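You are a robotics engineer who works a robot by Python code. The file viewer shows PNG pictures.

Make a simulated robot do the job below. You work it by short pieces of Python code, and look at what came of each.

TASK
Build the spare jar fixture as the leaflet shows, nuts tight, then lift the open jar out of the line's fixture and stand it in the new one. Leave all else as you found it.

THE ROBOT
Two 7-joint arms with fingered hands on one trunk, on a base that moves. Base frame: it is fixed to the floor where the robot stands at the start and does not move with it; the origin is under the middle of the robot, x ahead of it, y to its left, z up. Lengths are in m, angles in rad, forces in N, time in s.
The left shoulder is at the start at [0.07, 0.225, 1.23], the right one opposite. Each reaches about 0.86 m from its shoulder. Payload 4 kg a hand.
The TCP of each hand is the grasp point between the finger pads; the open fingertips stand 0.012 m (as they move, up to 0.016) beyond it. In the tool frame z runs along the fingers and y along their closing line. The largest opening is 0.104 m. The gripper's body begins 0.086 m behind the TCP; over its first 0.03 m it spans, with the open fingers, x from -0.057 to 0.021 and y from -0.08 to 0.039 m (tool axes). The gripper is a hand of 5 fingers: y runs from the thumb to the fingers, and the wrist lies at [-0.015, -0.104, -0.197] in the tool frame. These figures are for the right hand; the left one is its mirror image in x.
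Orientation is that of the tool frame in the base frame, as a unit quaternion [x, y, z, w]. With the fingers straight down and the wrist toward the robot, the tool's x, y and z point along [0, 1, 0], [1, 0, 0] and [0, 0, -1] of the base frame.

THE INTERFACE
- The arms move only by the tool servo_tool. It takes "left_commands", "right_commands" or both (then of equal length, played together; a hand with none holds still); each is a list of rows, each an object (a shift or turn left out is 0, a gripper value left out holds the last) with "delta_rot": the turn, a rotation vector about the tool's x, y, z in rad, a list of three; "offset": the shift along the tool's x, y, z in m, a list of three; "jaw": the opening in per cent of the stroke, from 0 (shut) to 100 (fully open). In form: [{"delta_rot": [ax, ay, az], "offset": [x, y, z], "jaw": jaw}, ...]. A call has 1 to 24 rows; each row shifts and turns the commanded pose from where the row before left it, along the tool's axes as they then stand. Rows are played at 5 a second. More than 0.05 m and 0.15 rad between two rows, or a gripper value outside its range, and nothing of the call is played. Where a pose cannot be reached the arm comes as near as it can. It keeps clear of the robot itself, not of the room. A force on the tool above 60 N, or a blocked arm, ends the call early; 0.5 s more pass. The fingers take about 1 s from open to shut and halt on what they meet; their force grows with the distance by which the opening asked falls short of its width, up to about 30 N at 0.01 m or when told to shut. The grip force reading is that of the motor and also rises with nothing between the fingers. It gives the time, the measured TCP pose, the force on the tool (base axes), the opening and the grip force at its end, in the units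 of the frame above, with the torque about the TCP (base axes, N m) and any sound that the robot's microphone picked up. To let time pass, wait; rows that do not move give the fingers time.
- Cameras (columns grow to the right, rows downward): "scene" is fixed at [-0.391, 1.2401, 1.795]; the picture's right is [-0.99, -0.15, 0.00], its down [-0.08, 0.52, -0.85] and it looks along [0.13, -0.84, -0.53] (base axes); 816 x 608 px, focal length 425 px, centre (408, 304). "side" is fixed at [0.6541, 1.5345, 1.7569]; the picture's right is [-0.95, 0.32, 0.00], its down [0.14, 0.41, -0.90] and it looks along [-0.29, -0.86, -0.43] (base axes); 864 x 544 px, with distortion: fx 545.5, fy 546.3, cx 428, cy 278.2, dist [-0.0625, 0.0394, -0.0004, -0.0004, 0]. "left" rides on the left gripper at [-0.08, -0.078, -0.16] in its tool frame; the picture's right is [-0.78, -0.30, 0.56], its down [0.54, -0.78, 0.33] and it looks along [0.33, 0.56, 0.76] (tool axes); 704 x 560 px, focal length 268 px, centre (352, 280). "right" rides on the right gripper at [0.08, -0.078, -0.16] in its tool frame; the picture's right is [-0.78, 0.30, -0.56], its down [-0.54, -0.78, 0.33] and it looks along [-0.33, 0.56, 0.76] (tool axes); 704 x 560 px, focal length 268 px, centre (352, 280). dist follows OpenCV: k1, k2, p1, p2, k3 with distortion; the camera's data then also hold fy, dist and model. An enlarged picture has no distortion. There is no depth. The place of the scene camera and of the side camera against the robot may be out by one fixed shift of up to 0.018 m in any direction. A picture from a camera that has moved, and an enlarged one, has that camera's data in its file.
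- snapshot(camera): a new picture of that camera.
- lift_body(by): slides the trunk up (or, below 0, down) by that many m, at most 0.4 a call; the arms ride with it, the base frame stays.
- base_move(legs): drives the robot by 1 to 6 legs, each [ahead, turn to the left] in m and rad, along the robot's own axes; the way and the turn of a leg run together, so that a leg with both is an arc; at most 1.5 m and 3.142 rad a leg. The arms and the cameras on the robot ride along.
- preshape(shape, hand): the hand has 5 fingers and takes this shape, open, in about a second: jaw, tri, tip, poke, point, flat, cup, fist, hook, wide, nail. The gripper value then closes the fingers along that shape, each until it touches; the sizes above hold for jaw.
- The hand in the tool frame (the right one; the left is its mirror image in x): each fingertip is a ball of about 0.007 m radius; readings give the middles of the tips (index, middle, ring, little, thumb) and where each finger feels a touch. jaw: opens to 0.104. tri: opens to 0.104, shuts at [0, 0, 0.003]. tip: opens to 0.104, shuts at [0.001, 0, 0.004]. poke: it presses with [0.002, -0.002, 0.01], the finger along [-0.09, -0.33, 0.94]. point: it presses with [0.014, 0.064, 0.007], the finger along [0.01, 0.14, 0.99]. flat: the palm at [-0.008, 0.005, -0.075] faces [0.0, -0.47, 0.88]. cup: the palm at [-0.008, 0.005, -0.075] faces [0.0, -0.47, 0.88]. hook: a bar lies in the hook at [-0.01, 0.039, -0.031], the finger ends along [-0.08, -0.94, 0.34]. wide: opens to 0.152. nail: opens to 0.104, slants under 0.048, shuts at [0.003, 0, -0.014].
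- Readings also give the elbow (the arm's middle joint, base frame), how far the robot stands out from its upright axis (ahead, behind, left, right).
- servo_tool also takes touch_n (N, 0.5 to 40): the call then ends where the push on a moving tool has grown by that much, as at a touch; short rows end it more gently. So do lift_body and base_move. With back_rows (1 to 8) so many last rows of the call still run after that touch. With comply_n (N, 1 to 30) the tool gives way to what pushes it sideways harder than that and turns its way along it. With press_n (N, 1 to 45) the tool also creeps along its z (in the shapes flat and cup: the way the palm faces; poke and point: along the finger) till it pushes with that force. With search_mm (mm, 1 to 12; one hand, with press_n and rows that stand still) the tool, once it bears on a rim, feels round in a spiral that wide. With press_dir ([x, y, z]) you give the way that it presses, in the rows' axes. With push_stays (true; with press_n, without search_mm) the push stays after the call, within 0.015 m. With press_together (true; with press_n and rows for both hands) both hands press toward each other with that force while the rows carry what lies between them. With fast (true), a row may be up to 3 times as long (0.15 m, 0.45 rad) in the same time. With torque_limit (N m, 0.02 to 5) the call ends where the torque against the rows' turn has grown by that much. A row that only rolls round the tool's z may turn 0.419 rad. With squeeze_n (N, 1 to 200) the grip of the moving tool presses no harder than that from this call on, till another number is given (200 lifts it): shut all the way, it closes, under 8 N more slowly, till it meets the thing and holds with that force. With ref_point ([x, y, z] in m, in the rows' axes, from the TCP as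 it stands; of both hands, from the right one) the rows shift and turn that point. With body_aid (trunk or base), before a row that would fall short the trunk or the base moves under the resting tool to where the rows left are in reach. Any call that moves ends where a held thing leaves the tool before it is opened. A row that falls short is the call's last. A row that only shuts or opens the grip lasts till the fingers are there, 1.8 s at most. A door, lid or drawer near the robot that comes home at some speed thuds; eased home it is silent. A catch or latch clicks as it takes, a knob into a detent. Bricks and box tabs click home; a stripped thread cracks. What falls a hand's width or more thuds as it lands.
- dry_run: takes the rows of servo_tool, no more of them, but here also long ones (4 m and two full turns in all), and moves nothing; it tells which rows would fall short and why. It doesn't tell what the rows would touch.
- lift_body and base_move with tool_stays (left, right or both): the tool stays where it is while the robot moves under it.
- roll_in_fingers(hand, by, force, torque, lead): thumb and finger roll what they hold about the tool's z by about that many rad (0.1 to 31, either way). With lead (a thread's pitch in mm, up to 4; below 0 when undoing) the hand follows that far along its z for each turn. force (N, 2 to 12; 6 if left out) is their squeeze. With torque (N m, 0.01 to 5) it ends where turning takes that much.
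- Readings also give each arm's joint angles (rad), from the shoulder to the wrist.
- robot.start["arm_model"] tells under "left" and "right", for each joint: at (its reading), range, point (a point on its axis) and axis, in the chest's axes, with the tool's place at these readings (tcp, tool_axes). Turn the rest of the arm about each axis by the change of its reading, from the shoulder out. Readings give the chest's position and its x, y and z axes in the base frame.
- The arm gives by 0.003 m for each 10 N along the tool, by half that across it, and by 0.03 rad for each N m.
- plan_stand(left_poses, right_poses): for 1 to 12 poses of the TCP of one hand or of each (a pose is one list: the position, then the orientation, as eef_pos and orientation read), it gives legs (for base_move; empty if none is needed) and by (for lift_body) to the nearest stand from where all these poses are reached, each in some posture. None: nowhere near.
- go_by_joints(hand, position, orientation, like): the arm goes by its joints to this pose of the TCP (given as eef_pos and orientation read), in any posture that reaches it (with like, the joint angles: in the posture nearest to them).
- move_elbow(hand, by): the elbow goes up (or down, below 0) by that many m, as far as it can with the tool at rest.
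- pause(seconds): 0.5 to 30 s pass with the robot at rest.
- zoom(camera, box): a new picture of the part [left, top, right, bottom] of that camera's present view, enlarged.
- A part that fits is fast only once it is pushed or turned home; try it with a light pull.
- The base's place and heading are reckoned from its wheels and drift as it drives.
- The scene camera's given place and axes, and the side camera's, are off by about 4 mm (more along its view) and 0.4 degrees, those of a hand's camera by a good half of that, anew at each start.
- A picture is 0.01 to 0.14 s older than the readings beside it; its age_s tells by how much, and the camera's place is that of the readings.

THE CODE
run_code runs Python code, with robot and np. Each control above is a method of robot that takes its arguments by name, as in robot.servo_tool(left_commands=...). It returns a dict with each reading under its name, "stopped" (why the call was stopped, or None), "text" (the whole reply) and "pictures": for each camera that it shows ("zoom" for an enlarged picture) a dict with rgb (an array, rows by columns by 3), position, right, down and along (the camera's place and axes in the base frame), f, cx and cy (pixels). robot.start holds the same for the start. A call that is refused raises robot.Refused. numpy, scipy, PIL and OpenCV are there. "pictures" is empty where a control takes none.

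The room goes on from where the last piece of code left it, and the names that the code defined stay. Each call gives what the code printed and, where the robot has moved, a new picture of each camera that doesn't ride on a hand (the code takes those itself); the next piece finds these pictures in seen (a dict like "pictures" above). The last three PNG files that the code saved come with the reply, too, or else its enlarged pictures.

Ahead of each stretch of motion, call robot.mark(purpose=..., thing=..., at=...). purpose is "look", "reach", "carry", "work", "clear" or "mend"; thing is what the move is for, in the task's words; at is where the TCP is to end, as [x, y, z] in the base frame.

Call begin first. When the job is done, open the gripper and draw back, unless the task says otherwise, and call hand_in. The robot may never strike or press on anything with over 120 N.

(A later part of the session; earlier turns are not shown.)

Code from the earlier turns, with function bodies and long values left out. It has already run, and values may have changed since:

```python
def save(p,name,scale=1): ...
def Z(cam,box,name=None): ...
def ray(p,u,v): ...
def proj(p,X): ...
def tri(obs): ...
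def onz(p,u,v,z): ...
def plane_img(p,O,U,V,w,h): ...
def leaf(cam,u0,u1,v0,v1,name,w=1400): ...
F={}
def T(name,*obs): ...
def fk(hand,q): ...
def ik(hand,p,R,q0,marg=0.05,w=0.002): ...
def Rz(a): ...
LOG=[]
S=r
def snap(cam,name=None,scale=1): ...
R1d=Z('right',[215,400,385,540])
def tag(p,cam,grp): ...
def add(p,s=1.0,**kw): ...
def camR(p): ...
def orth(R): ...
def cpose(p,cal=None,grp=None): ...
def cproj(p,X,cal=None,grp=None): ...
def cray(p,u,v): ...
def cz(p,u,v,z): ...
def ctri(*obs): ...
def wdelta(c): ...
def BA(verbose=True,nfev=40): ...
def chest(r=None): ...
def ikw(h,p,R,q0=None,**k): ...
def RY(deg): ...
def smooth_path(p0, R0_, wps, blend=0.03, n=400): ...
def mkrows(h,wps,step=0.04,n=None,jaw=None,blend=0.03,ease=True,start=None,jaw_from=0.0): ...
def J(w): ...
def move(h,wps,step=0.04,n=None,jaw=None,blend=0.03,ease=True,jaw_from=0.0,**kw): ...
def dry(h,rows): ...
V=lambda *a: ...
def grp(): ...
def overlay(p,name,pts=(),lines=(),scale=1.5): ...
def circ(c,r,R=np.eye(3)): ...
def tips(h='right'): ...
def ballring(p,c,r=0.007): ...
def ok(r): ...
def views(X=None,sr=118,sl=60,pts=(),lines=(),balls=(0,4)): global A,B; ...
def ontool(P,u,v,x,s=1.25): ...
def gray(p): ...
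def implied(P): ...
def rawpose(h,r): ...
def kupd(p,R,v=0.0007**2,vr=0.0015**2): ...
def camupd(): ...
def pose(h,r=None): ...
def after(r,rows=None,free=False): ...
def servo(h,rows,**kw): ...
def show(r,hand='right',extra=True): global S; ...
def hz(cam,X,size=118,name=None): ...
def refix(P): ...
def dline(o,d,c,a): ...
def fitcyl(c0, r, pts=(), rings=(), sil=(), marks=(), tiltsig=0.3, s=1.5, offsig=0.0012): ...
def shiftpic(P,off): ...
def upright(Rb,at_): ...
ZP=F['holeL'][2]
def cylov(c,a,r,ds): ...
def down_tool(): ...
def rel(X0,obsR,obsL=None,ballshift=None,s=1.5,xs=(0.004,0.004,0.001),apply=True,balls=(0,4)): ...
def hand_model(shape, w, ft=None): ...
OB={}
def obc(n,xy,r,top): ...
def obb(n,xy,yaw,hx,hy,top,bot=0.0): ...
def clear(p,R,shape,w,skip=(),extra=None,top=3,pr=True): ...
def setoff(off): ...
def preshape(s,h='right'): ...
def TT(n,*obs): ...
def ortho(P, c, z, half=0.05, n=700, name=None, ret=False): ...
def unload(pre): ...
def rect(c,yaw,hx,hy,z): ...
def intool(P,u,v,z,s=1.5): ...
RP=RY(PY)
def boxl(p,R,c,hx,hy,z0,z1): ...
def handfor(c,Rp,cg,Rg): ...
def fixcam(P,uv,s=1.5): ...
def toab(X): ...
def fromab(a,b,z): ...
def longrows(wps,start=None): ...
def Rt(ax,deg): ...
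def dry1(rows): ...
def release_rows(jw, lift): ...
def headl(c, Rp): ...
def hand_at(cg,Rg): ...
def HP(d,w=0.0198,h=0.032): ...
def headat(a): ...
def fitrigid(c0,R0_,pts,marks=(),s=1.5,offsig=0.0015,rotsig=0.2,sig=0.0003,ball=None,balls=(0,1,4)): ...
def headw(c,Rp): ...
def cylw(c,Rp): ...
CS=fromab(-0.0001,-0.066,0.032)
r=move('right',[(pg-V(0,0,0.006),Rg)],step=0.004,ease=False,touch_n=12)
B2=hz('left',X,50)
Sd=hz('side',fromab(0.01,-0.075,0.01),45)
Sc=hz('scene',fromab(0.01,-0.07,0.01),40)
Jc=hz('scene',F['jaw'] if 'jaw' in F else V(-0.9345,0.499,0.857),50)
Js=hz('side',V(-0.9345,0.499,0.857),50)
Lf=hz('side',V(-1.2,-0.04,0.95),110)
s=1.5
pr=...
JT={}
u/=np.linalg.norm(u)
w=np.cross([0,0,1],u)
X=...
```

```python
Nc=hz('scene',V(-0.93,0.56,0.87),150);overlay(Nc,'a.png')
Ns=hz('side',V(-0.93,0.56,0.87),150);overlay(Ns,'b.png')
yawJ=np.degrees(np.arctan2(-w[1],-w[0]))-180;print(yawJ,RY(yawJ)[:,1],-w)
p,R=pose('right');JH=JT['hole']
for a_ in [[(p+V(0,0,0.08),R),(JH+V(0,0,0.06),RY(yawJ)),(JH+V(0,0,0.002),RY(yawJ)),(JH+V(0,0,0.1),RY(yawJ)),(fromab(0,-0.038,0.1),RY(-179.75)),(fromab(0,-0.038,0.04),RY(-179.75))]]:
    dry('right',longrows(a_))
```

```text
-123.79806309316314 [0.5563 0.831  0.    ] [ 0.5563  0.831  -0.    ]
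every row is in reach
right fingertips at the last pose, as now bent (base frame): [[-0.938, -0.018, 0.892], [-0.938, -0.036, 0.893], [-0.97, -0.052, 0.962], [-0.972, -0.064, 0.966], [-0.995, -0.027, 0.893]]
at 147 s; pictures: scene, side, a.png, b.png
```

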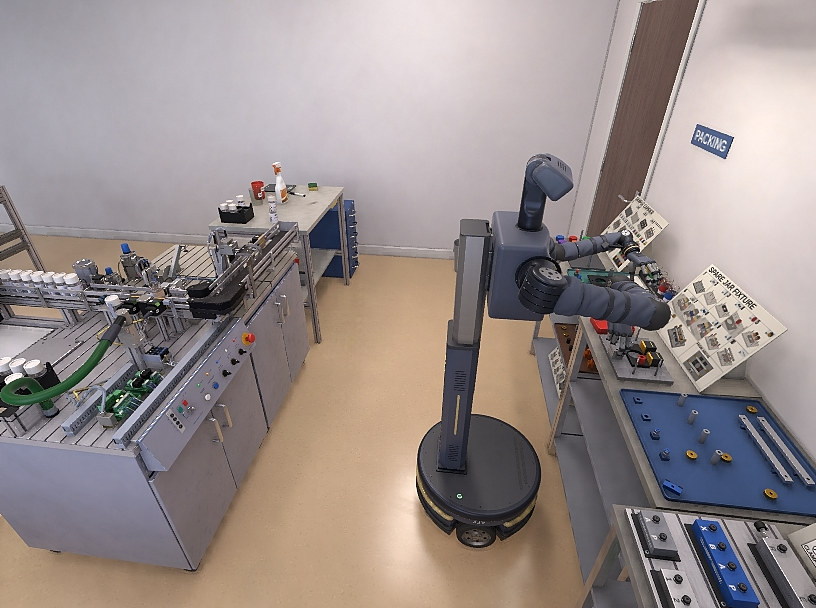

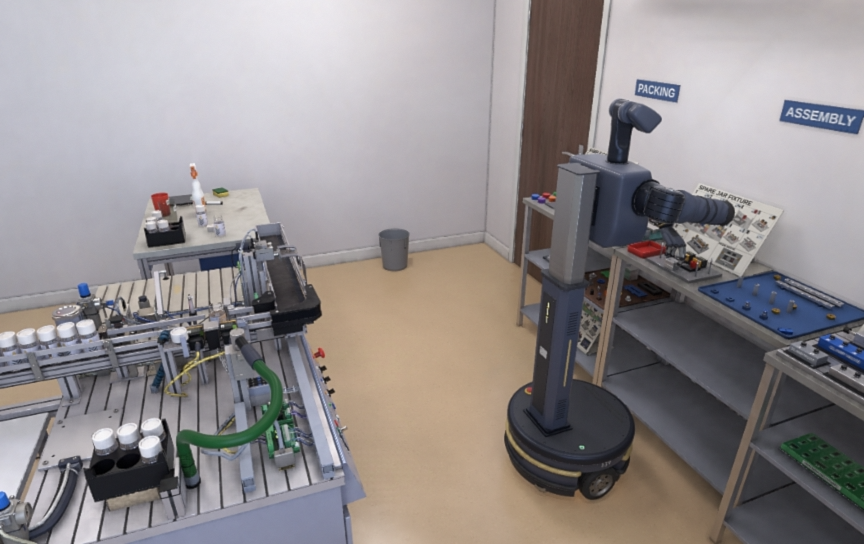

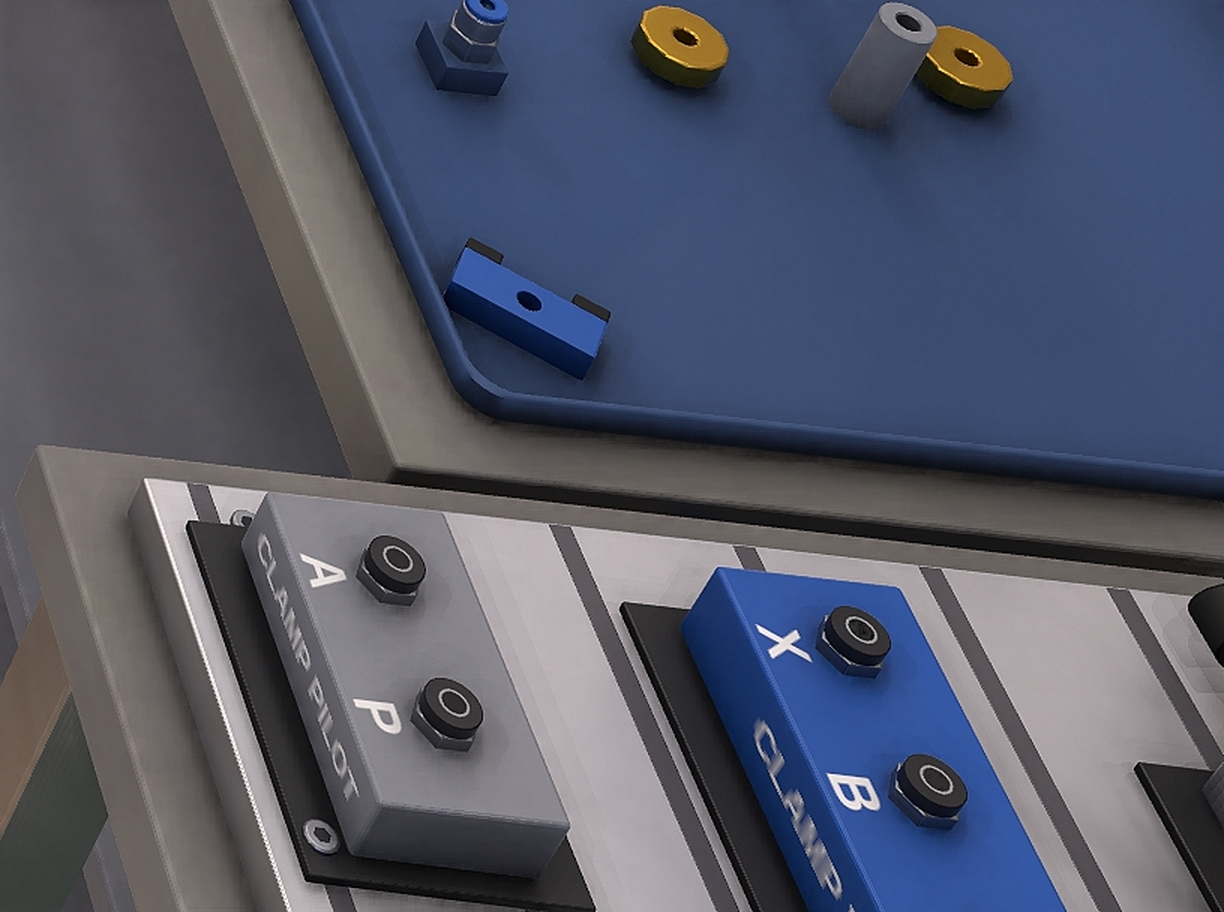

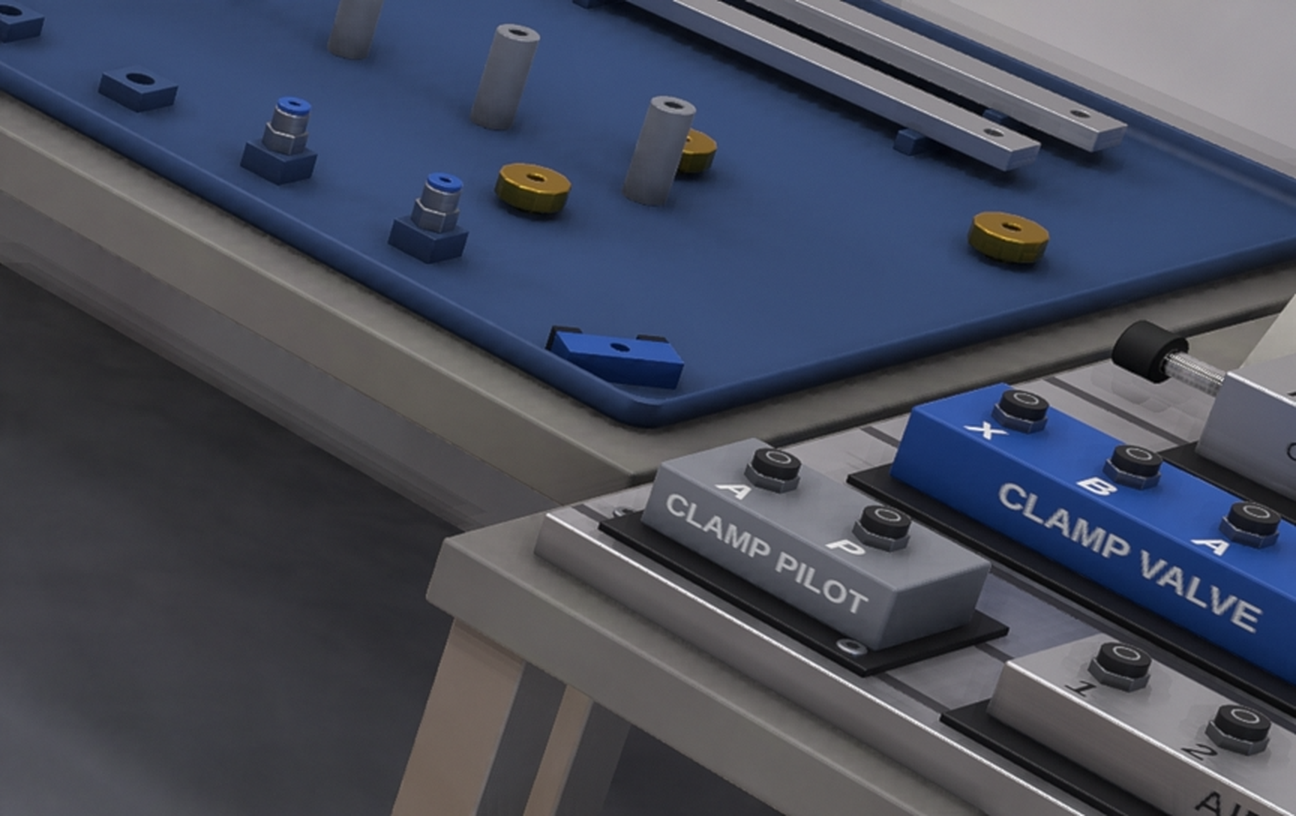

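```python
p,R=pose('right')
for k in ['cyl','pinC1','pinC2']: OB.pop(k,None)
OB['cyl']=('b',fromab(0,-0.066,0)[:2],np.radians(0.25),0.018,0.0237,ZP+0.033,0.0)
OB['rimF']=('b',np.array([-0.9075,0.34]),0,0.0035,0.19,0.8545,0.0)
OB['rimR']=('b',np.array([-1.1,0.530]),0,0.19,0.0035,0.8545,0.0)
RJ=RY(yawJ)
gJ=JH+V(0,0,0.0015)-RJ@V(0.0005,-0.0005,0)
clear(gJ,RJ,'tip',0.019)
robot.mark(purpose='clear',thing='clamp cylinder',at=(p+V(0,0,0.07)).tolist())
ok(servo('right',[{'jaw':J(0.058)}]))
Bq=hz('left',fromab(-0.0235,-0.06,0.016),70);overlay(Bq,'b.png',lines=cylw(CS+V(0,0,0.001),RP))
robot.mark(purpose='reach',thing='blue jaw',at=gJ.tolist())
ok(move('right',[(p+V(0,0,0.085),R),(V(-0.935,0.25,0.985),RY(-105)),(gJ+V(0,0,0.085),RJ)],step=0.045,blend=0.05))
preshape('tip')
ok(move('right',[(gJ+V(0,0,0.022),RJ)],step=0.02,jaw=J(0.024)))
def jawl(c,Rp):
    # Rp: columns a (long), b (toward pads), down
    P_=[(-0.02,-0.008),(0.02,-0.008),(0.02,0.0124),(0.0102,0.0124),(0.0102,0.008),(-0.0102,0.008),(-0.0102,0.0124),(-0.02,0.0124),(-0.02,-0.008)]
    return [[c+Rp@V(x,y,0) for x,y in P_],[c+Rp@V(0.0035*np.cos(t),0.0035*np.sin(t),0) for t in np.linspace(0,2*np.pi,25)]]
RJp=RY(yawJ+180)
A=hz('right',JH+V(0,0,0.008),118);overlay(A,'a.png',lines=jawl(JH,RJp)+[ballring(A,t) for t in tips()[[0,4]]])
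Sd=hz('side',JH+V(0,0,0.012),60);overlay(Sd,'c.png',lines=jawl(JH,RJp)+[ballring(Sd,t) for t in tips()[[0,4]]])
```

```text
[(np.float64(0.9), 'rimR', [0.001, 0.022, -0.001]), (np.float64(5.1), 'rimF', [0.001, 0.02, 0.002]), (np.float64(53.7), 'fit2', [0.0, -0.036, -0.055])]
t 148.6 right pos [-0.9391 -0.0264  0.8849] F [-0.9, 0.28, 0.35] M [-0.01, -0.01, 0.0] w 0.0574 gf 0.0
t 152.2 right pos [-0.9338  0.5021  0.9412] F [-0.3, -0.2, 0.1] M [-0.02, 0.04, -0.01] w 0.0569 gf 0.0
  err mm [ 0.5  2.1 -2.4] deg [-0.05  0.04 -0.08]
t 153.1 right pos [-0.9335  0.5018  0.941 ] F [-0.8, -0.4, 0.3] M [-0.02, -0.01, -0.02] w 0.1015 gf 0.0
[[0.0008, 0.0562, 0.0038], [-0.0088, -0.0042, -0.0429], [-0.0249, -0.007, -0.0548], [-0.0362, -0.0077, -0.0617], [-0.0006, -0.0592, 0.0015]]
t 154.8 right pos [-0.9336  0.4997  0.8816] F [0.1, -0.1, -0.4] M [0.01, 0.0, -0.01] w 0.0284 gf 10.1
  err mm [ 0.7 -0.3  1. ] deg [ 0.1   0.07 -0.14]
at 155 s; pictures: scene, side, b.png, a.png, c.png
```

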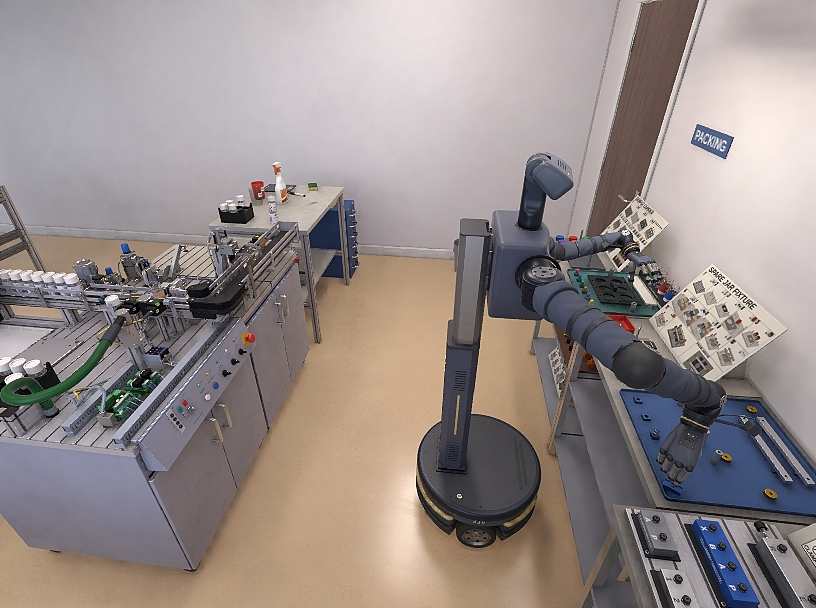

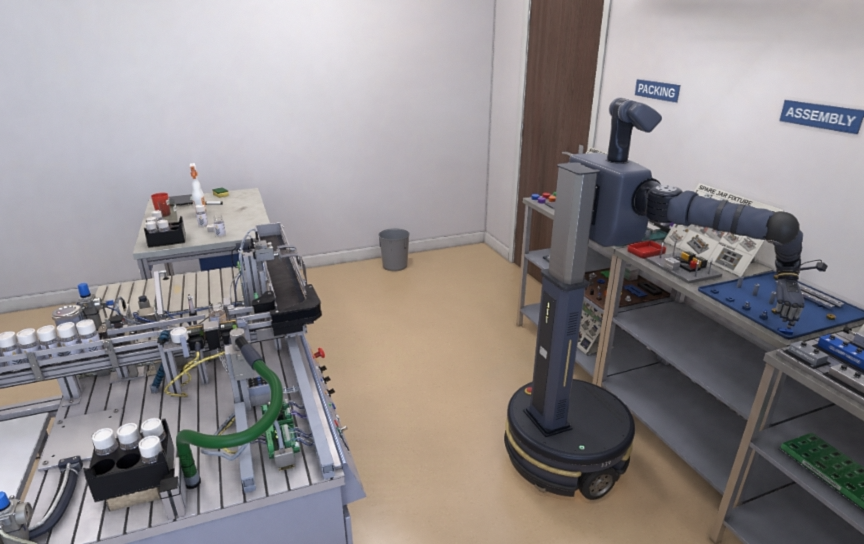

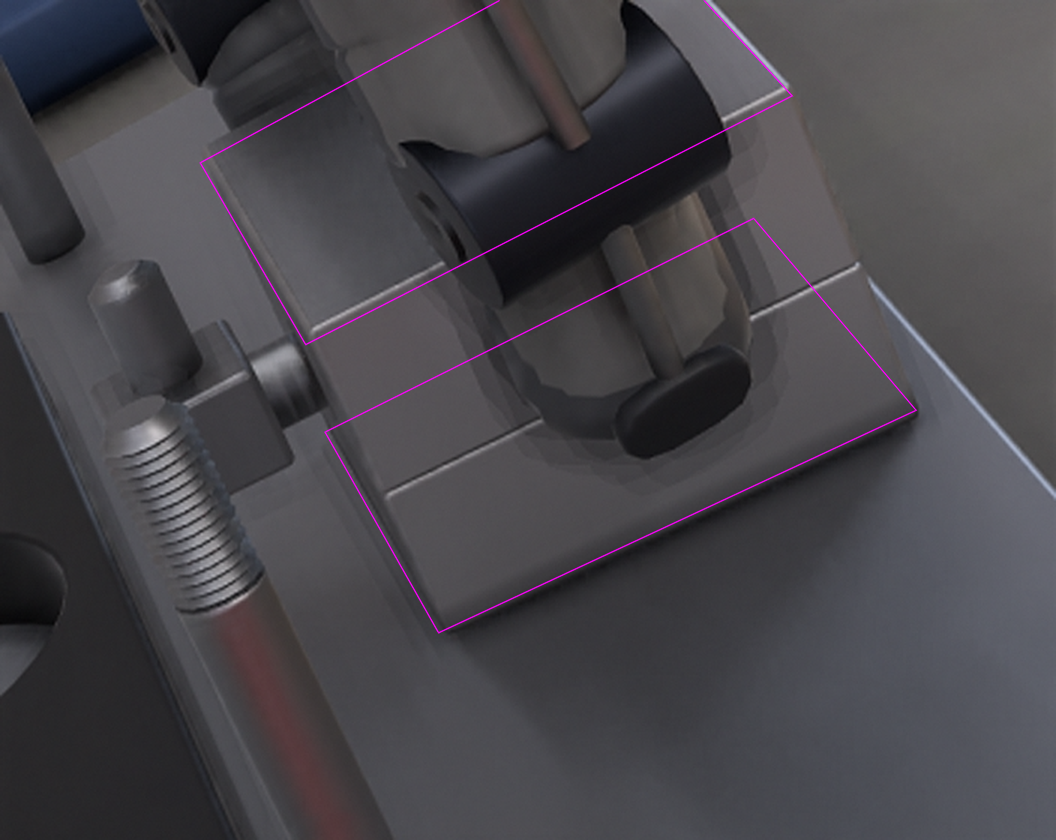

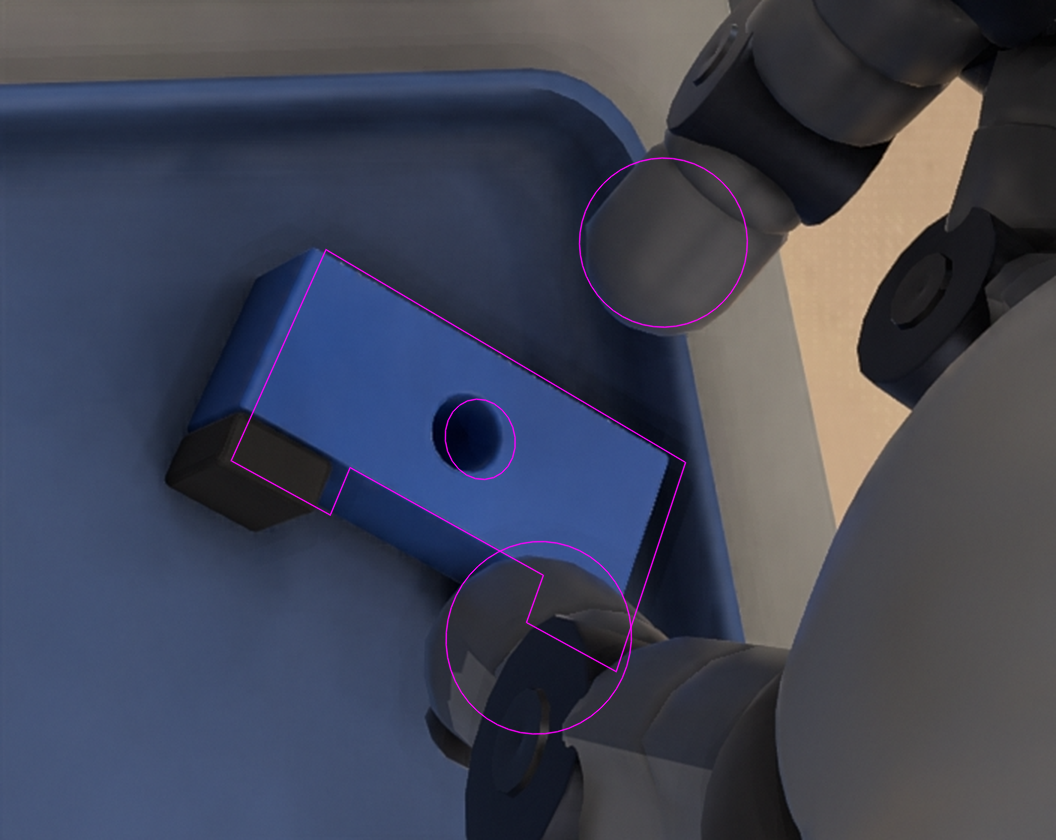

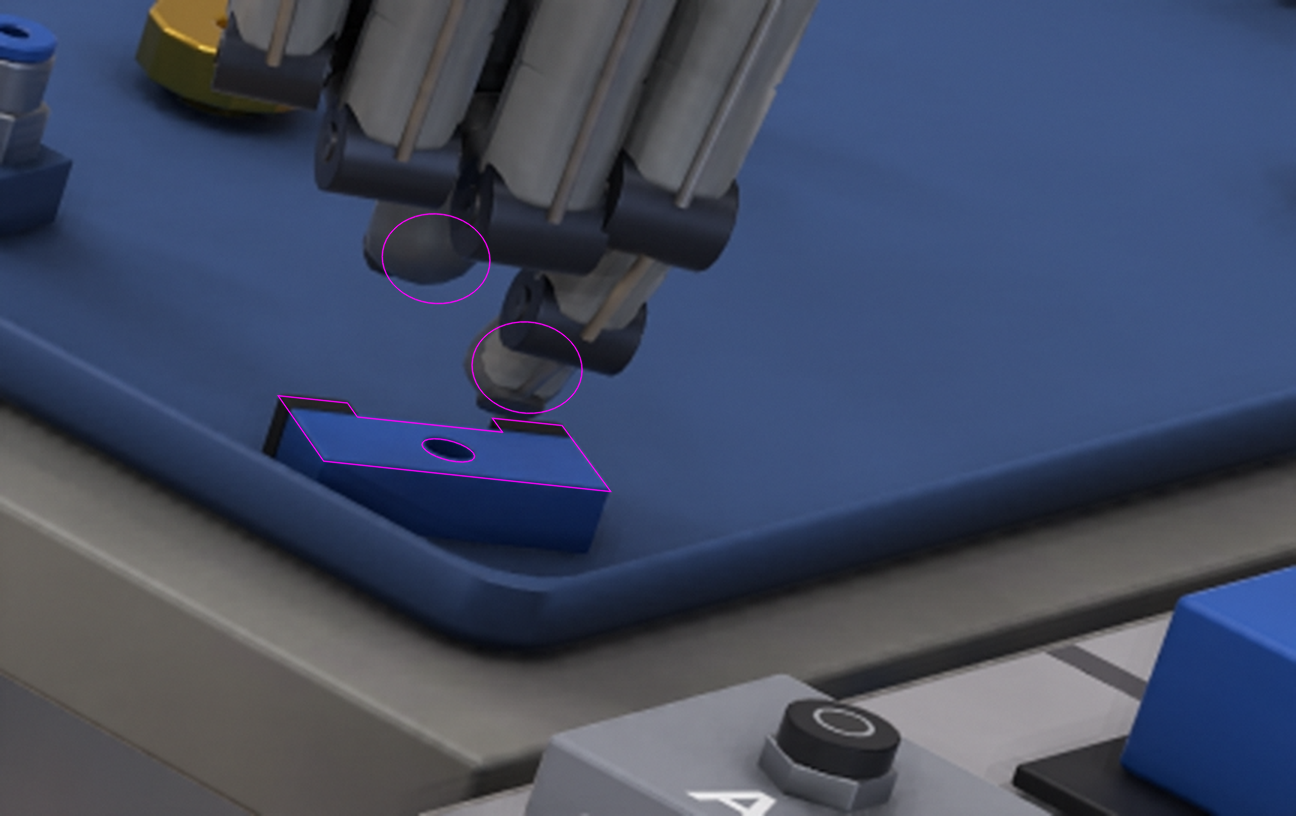

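```python
X=fromab(0,-0.06,0.018)
CS1=CS+V(0,0,0.001)
ln=boxl(CS1,RP,V(0,0,0),0.0235,0.018,0,0.033)
Bq=hz('left',X,80);overlay(Bq,'b.png',pts=[F[k] for k in ['studFL','studFR','dowL'] if k in F]+[F['pl_FR'],F['pl_FL']])
Sq=hz('side',X,50);overlay(Sq,'c.png',pts=[F[k] for k in ['studFL','studFR']])
Cq_=hz('scene',X,45);overlay(Cq_,'a.png',pts=[F[k] for k in ['studFL','studFR']])
```

```text
at 155 s; pictures: b.png, c.png, a.png
```

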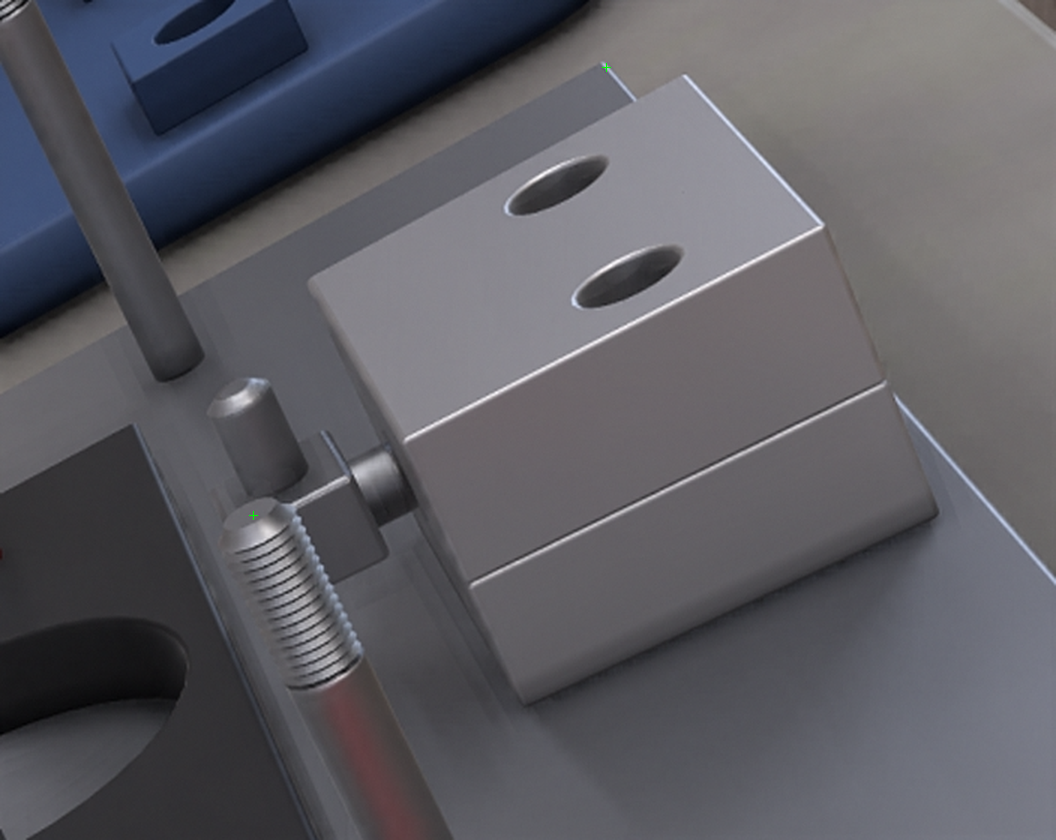

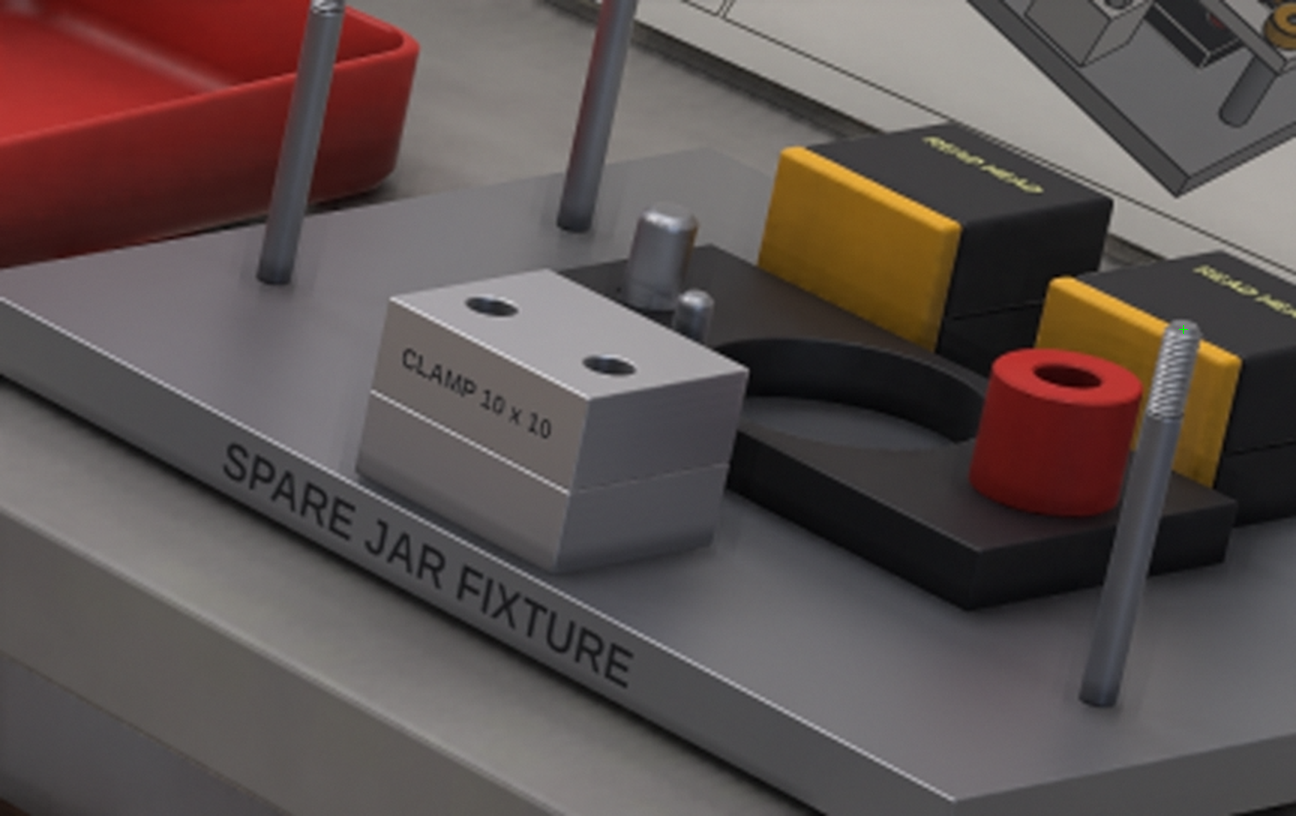

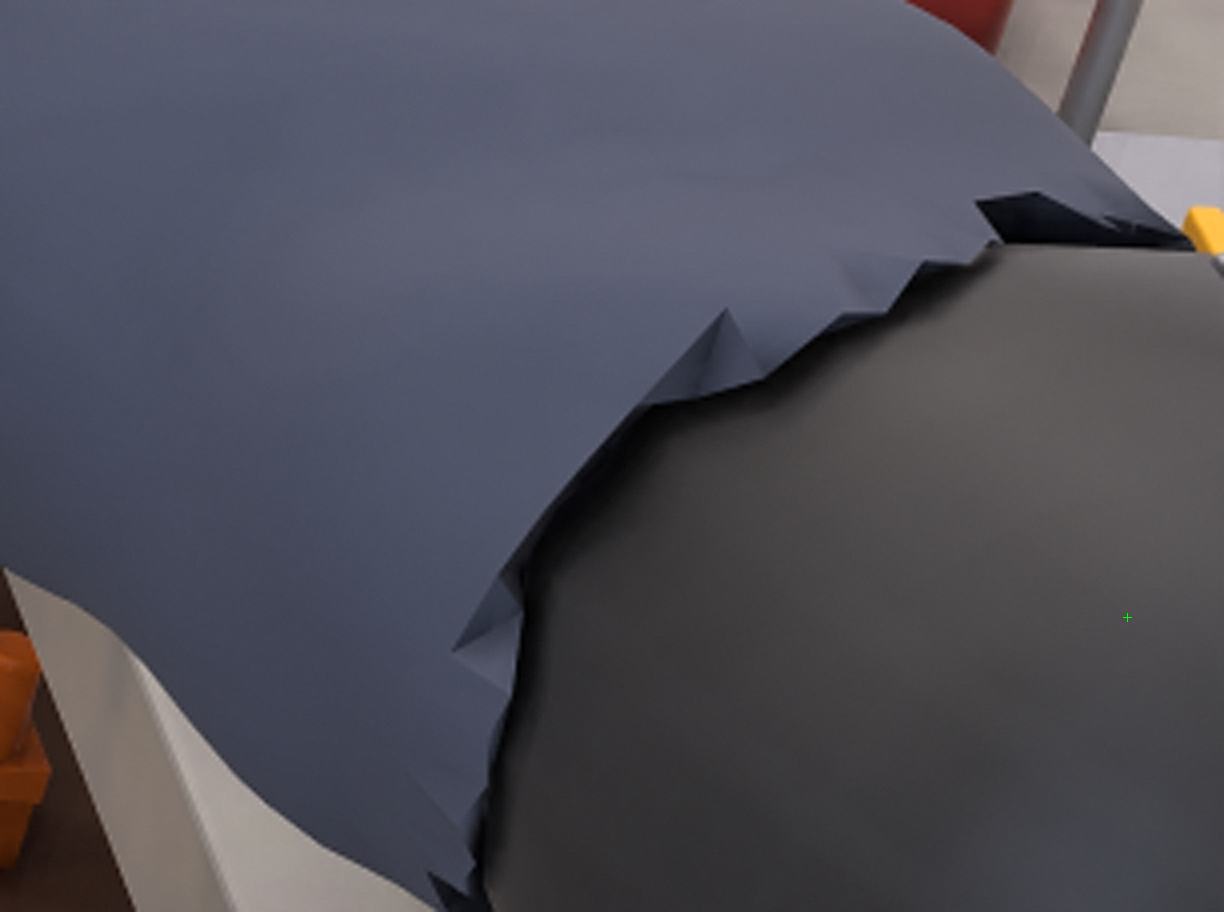

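```python
pr={'tfl':((822,225),(392,298)),'tfr':((686,75),(588,399)),'tbl':((406,440),(549,269)),'tbr':((311,281),(748,371)),'bfl':((938,516),(357,468)),'hl':((628,277),(492,307)),'hr':((556,186),(608,365)),'pin':((237,396),(695,296))}
CT={}
for k,(a_,b_) in pr.items():
    X,e=ctri((Bq,a_[0]/s,a_[1]/s),(Sq,b_[0]/s,b_[1]/s));CT[k]=X;print(k,X,(e*1000).round(2),(np.array(toab(X))*1000).round(1))
# block top corner: b=-0.0435, a=-0.0055
for z in [0.022,0.023,0.024,0.025,0.026]:
    print(z,(np.array(toab(cz(Bq,352/s,478/s,ZP+z)))*1000).round(1),(np.array(toab(cz(Bq,326/s,432/s,ZP+z)))*1000).round(1))
r=robot.snapshot(camera='right');print(r['right_gripper_width'],r['right_fingertips'])
Jq={'hole':(0,0,0),'fb':(0.0198,-0.0079,0),'nb':(-0.0198,-0.0079,0),'fp':(0.0198,0.0079,0),'fpo':(0.0198,0.0124,0),'fpb':(0.0198,0.0124,0.011),'fbb':(0.0198,-0.0079,0.011)}
print(RJp,u,w)
```

```text
tfl [-0.9209 -0.0501  0.8908] [0.21 0.21] [-23.  -83.7]
tfr [-0.9209 -0.003   0.8908] [0.1 0.1] [ 24.1 -83.9]
tbl [-0.956  -0.0505  0.8908] [0.32 0.32] [-23.2 -48.6]
tbr [-0.9562 -0.0031  0.8906] [0.11 0.11] [ 24.2 -48.7]
bfl [-0.9211 -0.0507  0.8575] [0.47 0.47] [-23.6 -83.5]
hl [-0.9345 -0.0407  0.8908] [0.14 0.14] [-13.5 -70.2]
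hr [-0.9347 -0.0131  0.891 ] [0.03 0.03] [ 14.1 -70.1]
pin [-0.9666 -0.0274  0.8934] [0.16 0.16] [ -0.1 -38.1]
0.022 [ -0.6 -44.1] [ 12.8 -44. ]
0.023 [ -2.7 -44.1] [ 10.6 -44. ]
0.024 [ -4.8 -44. ] [  8.4 -44. ]
0.025 [ -6.9 -44. ] [  6.3 -43.9]
0.026 [ -9.  -43.9] [  4.1 -43.9]
Traceback (most recent call last):
  File "code103", line 8, in <module>
    r=robot.snapshot(camera='right');print(r['right_gripper_width'],r['right_fingertips'])
                                           ~^^^^^^^^^^^^^^^^^^^^^^^
KeyError: 'right_gripper_width'
at 155 s; pictures: none, as the robot has not moved
```

```python
PIN=CT['pin'].copy();F['portL']=CT['hl'];F['portR']=CT['hr'];F['rodpin']=PIN
OB['cyl']=('b',fromab(0,-0.066,0)[:2],np.radians(0.25),0.018,0.0237,ZP+0.034,0.0)
Jq={'hole':(0,0,0),'fb':(-0.0198,-0.0079,0),'nb':(0.0198,-0.0079,0),'fp':(-0.0198,0.0079,0),'fpo':(-0.0198,0.0124,0),'fpb':(-0.0198,0.0124,0.011),'fbb':(-0.0198,-0.0079,0.011),'np':(0.0198,0.0079,0)}
pts=[(A,467,432,Jq['hole']),(A,317,248,Jq['fb']),(A,668,459,Jq['nb']),(A,246,409,Jq['fp']),(A,164,484,Jq['fpb']),(A,256,279,Jq['fbb']),
(Sd,448,450,Jq['hole']),(Sd,610,491,Jq['fb']),(Sd,324,461,Jq['nb']),(Sd,588,552,Jq['fbb']),
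(Jc,608,456,Jq['hole']),(Jc,802,622,Jq['fb']),(Jc,384,397,Jq['nb']),(Jc,839,518,Jq['fp']),(Jc,424,297,Jq['np'])]
c,Rp,off=fitrigid(JH,RJp,pts,rotsig=0.02)
print(S['right_fingertips'])
A=hz('right',JH+V(0,0,0.008),118);overlay(A,'a.png',lines=[np.array(l)-off for l in jawl(c,Rp)]+[ballring(A,t) for t in tips()[[0,4]]])
Sd=hz('side',JH+V(0,0,0.012),60);overlay(Sd,'c.png',lines=jawl(c,Rp)+[ballring(Sd,t+off) for t in tips()[[0,4]]])
Sc=hz('scene',JH+V(0,0,0.012),60);overlay(Sc,'b.png',lines=jawl(c,Rp)+[ballring(Sc,t+off) for t in tips()[[0,4]]])
```

```text
c [-0.9352  0.4998  0.857 ] rot deg [-0.51  0.54  0.06] off [ 0.0007 -0.0005  0.0004] res mm [0.29 0.31 0.15 0.36 0.34 0.33 0.05 0.12 0.14 0.06 0.16 0.04 0.2  0.17 0.12]
[[0.0019, 0.0129, 0.0017], [-0.0099, -0.004, -0.0481], [-0.0247, -0.0069, -0.0558], [-0.0357, -0.0085, -0.0634], [0.0004, -0.0215, 0.0019]]
at 155 s; pictures: a.png, c.png, b.png
```

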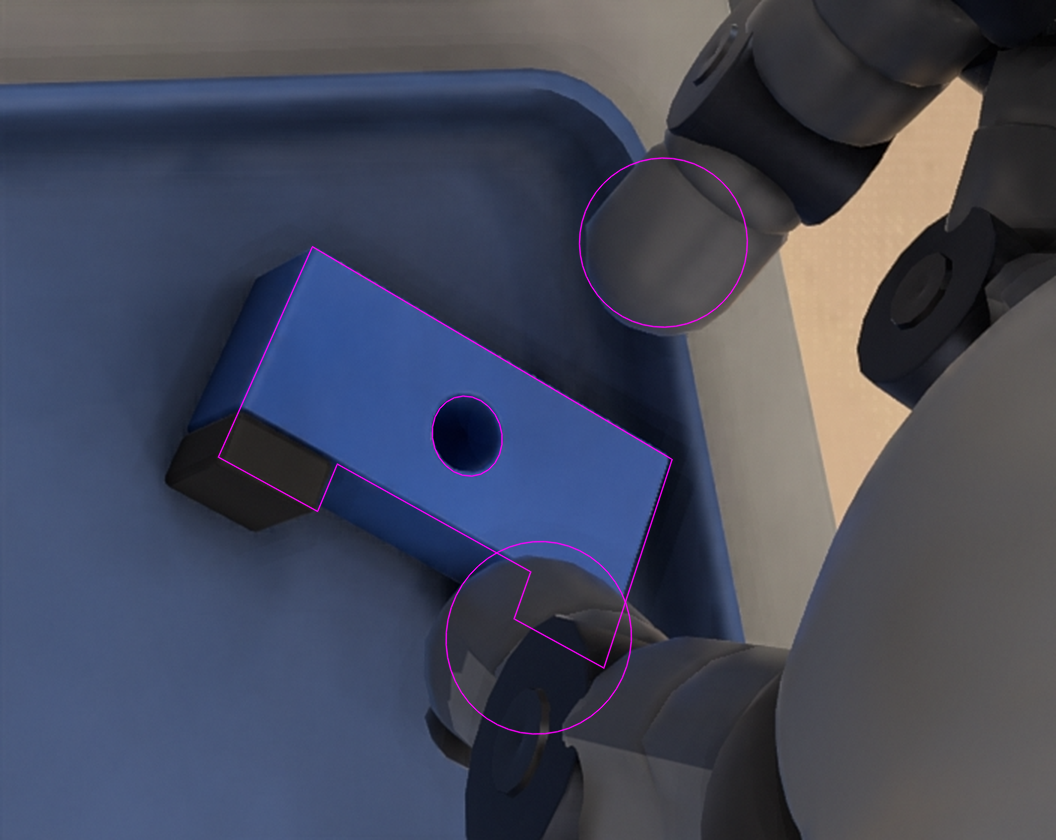

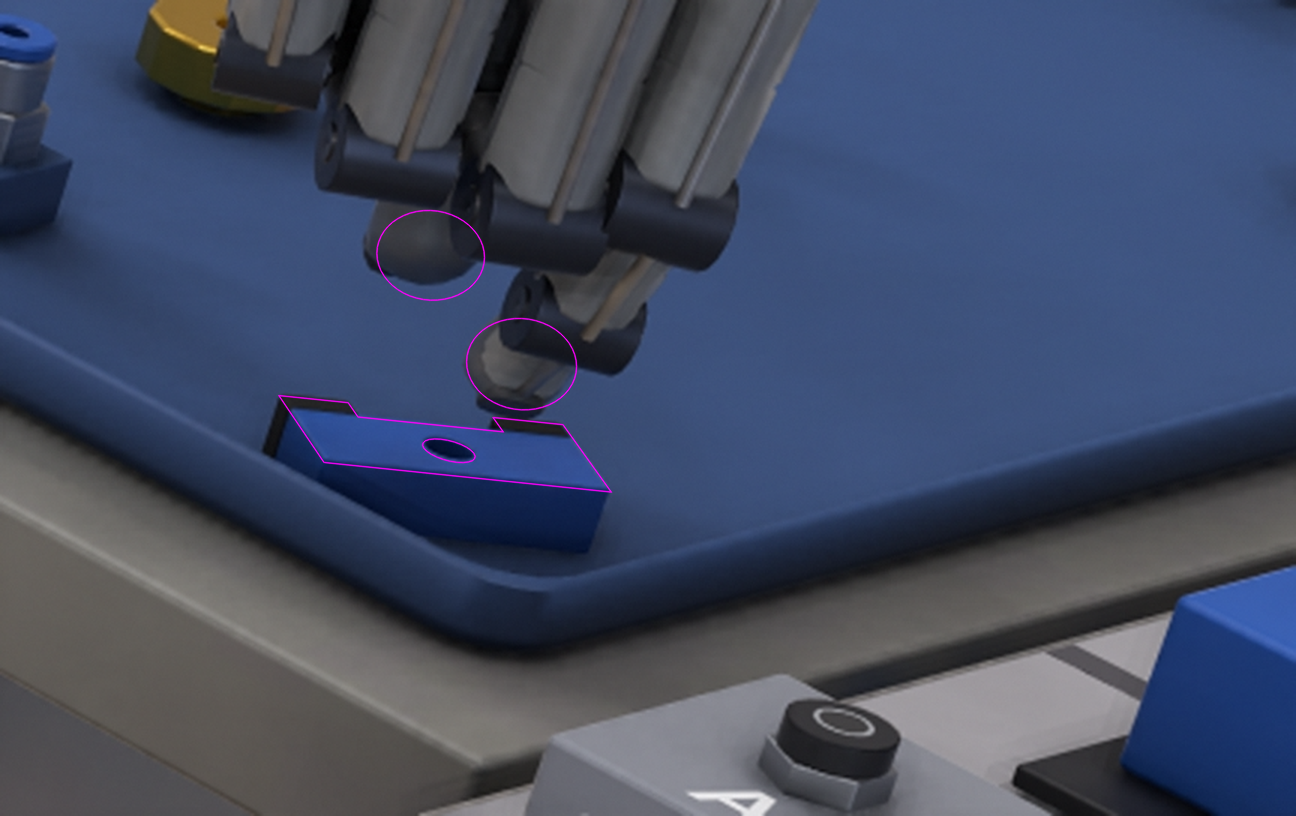

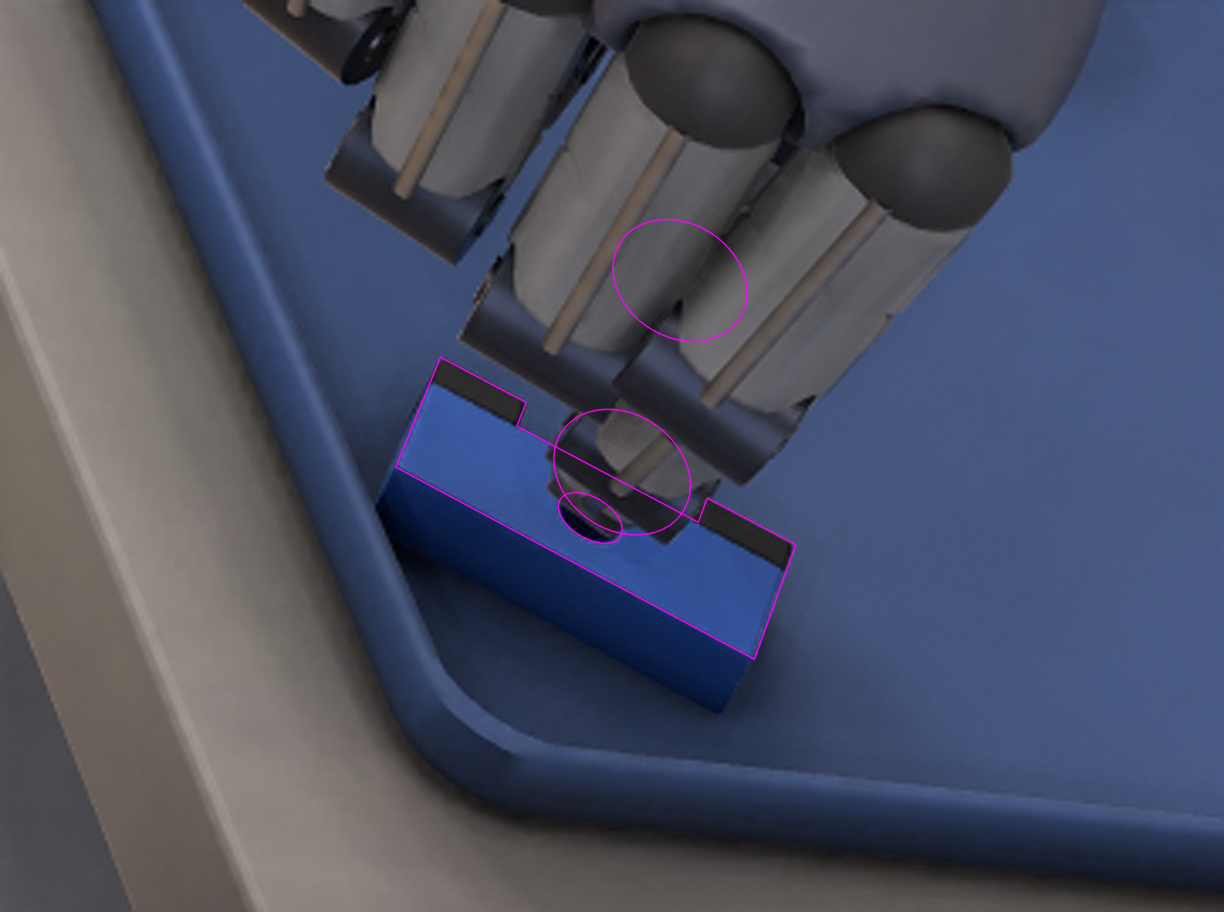

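```python
for L_ in LOG:
    if L_.get('right_shape')=='tip': print(L_['time'],L_['right_gripper_width'],L_['right_grip_force'],L_['right_fingertips'][0],L_['right_fingertips'][4],L_['right_fingertips'][1],L_.get('right_touch'))
```

```text
20.7 0.0958 0.0 [0.0011, 0.0534, 0.0036] [-0.0003, -0.0557, 0.0026] [-0.0087, -0.0051, -0.0444] None
22.7 0.0227 0.0 [-0.0008, 0.0188, 0.0033] [-0.0005, -0.0204, 0.0035] [-0.0083, -0.0033, -0.0471] None
23.8 0.0226 0.0 [-0.0008, 0.0188, 0.0033] [-0.0006, -0.019, 0.0029] [-0.0083, -0.0033, -0.0471] None
25.3 0.0041 6.3 [0.0016, 0.0073, 0.0047] [-0.0007, -0.0126, 0.0022] [-0.0083, -0.004, -0.0525] [[0.001, 0.0044, 0.0047], None, None, None, [0.0022, -0.0071, 0.0025]]
26.4 0.003 5.1 [0.0016, 0.0073, 0.0047] [0.0001, -0.0131, 0.0032] [-0.0078, -0.003, -0.0576] [[0.0011, 0.0026, 0.0057], None, None, None, [0.0021, -0.0067, 0.0031]]
29.4 0.0054 5.2 [0.0006, 0.0077, 0.0041] [0.0004, -0.0121, 0.001] [-0.0087, -0.0031, -0.0589] [[0.0022, 0.0031, 0.004], None, None, None, [0.0024, -0.0062, 0.002]]
32.5 0.0035 9.5 [0.0006, 0.0077, 0.0041] [0.0006, -0.0114, 0.0028] [-0.0087, -0.0031, -0.0589] [[0.002, 0.003, 0.004], None, None, None, [0.0022, -0.0066, 0.0032]]
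33.6 0.0042 5.3 [0.002, 0.0068, 0.004] [0.0001, -0.0135, 0.0027] [-0.0074, -0.0029, -0.0582] [[0.0016, 0.0023, 0.004], None, None, None, [0.0017, -0.0065, 0.0031]]
35.0 0.0048 10.4 [0.0007, 0.0075, 0.0041] [0.0015, -0.0128, 0.0033] [-0.0073, -0.0019, -0.0576] [[0.0037, 0.003, 0.0036], None, None, None, [0.002, -0.0064, 0.0029]]
36.7 0.0 1.0 [0.0023, 0.0051, 0.0044] [-0.0034, -0.0046, 0.0015] [-0.0082, -0.004, -0.0517] [[0.0019, 0.0003, 0.0037], None, None, None, None]
37.6 0.0178 0.0 [0.0, 0.0168, 0.0041] [-0.0001, -0.0198, 0.003] [-0.009, -0.0032, -0.0471] None
40.7 0.0182 0.1 [0.0, 0.0168, 0.0041] [0.0004, -0.0188, 0.0033] [-0.009, -0.0032, -0.0471] None
42.0 0.0182 0.0 [0.0, 0.0168, 0.0041] [0.0004, -0.0188, 0.0033] [-0.009, -0.0032, -0.0471] None
43.3 0.0042 4.9 [0.001, 0.009, 0.0051] [0.0, -0.0112, 0.0036] [-0.008, -0.003, -0.0532] [[-0.0003, 0.0039, 0.0048], None, None, None, [-0.0012, -0.0044, 0.0039]]
46.2 0.0042 4.6 [0.0012, 0.0099, 0.0047] [0.0, -0.0112, 0.0036] [-0.0078, -0.0039, -0.0579] [[-0.0003, 0.0042, 0.0051], None, None, None, [-0.0017, -0.0044, 0.0034]]
48.0 0.0028 5.2 [0.0015, 0.0096, 0.0049] [0.0002, -0.0114, 0.0028] [-0.0078, -0.0039, -0.0579] [[-0.0004, 0.0038, 0.0045], None, None, None, [0.0004, -0.0046, 0.0029]]
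51.3 0.0212 0.0 [0.0001, 0.0171, 0.0043] [0.0, -0.0179, 0.0022] [-0.0091, -0.0047, -0.0473] None
153.1 0.1015 0.0 [0.0008, 0.0562, 0.0038] [-0.0006, -0.0592, 0.0015] [-0.0088, -0.0042, -0.0429] None
154.8 0.0284 10.1 [0.0019, 0.0129, 0.0017] [0.0004, -0.0215, 0.0019] [-0.0099, -0.004, -0.0481] None
at 155 s; pictures: none, as the robot has not moved
```

```python
setoff(off)
r=robot.pause(seconds=0.5);after(r,[],True);show(r);print(r['right_fingertips'])
A=hz('right',JH+V(0,0,0.008),118);overlay(A,'a.png',lines=jawl(c,Rp)+[ballring(A,t) for t in tips()[[0,4]]])
```

```text
t 155.3 right pos [-0.933   0.4993  0.8822] F [0.0, 0.18, -0.11] M [-0.02, 0.02, -0.03] w 0.021 gf 0.1
[[0.0006, 0.0191, 0.0041], [-0.0083, -0.0041, -0.047], [-0.0244, -0.0077, -0.0554], [-0.0362, -0.0084, -0.0618], [-0.0006, -0.0213, 0.0036]]
at 155 s; pictures: scene, side, a.png
```

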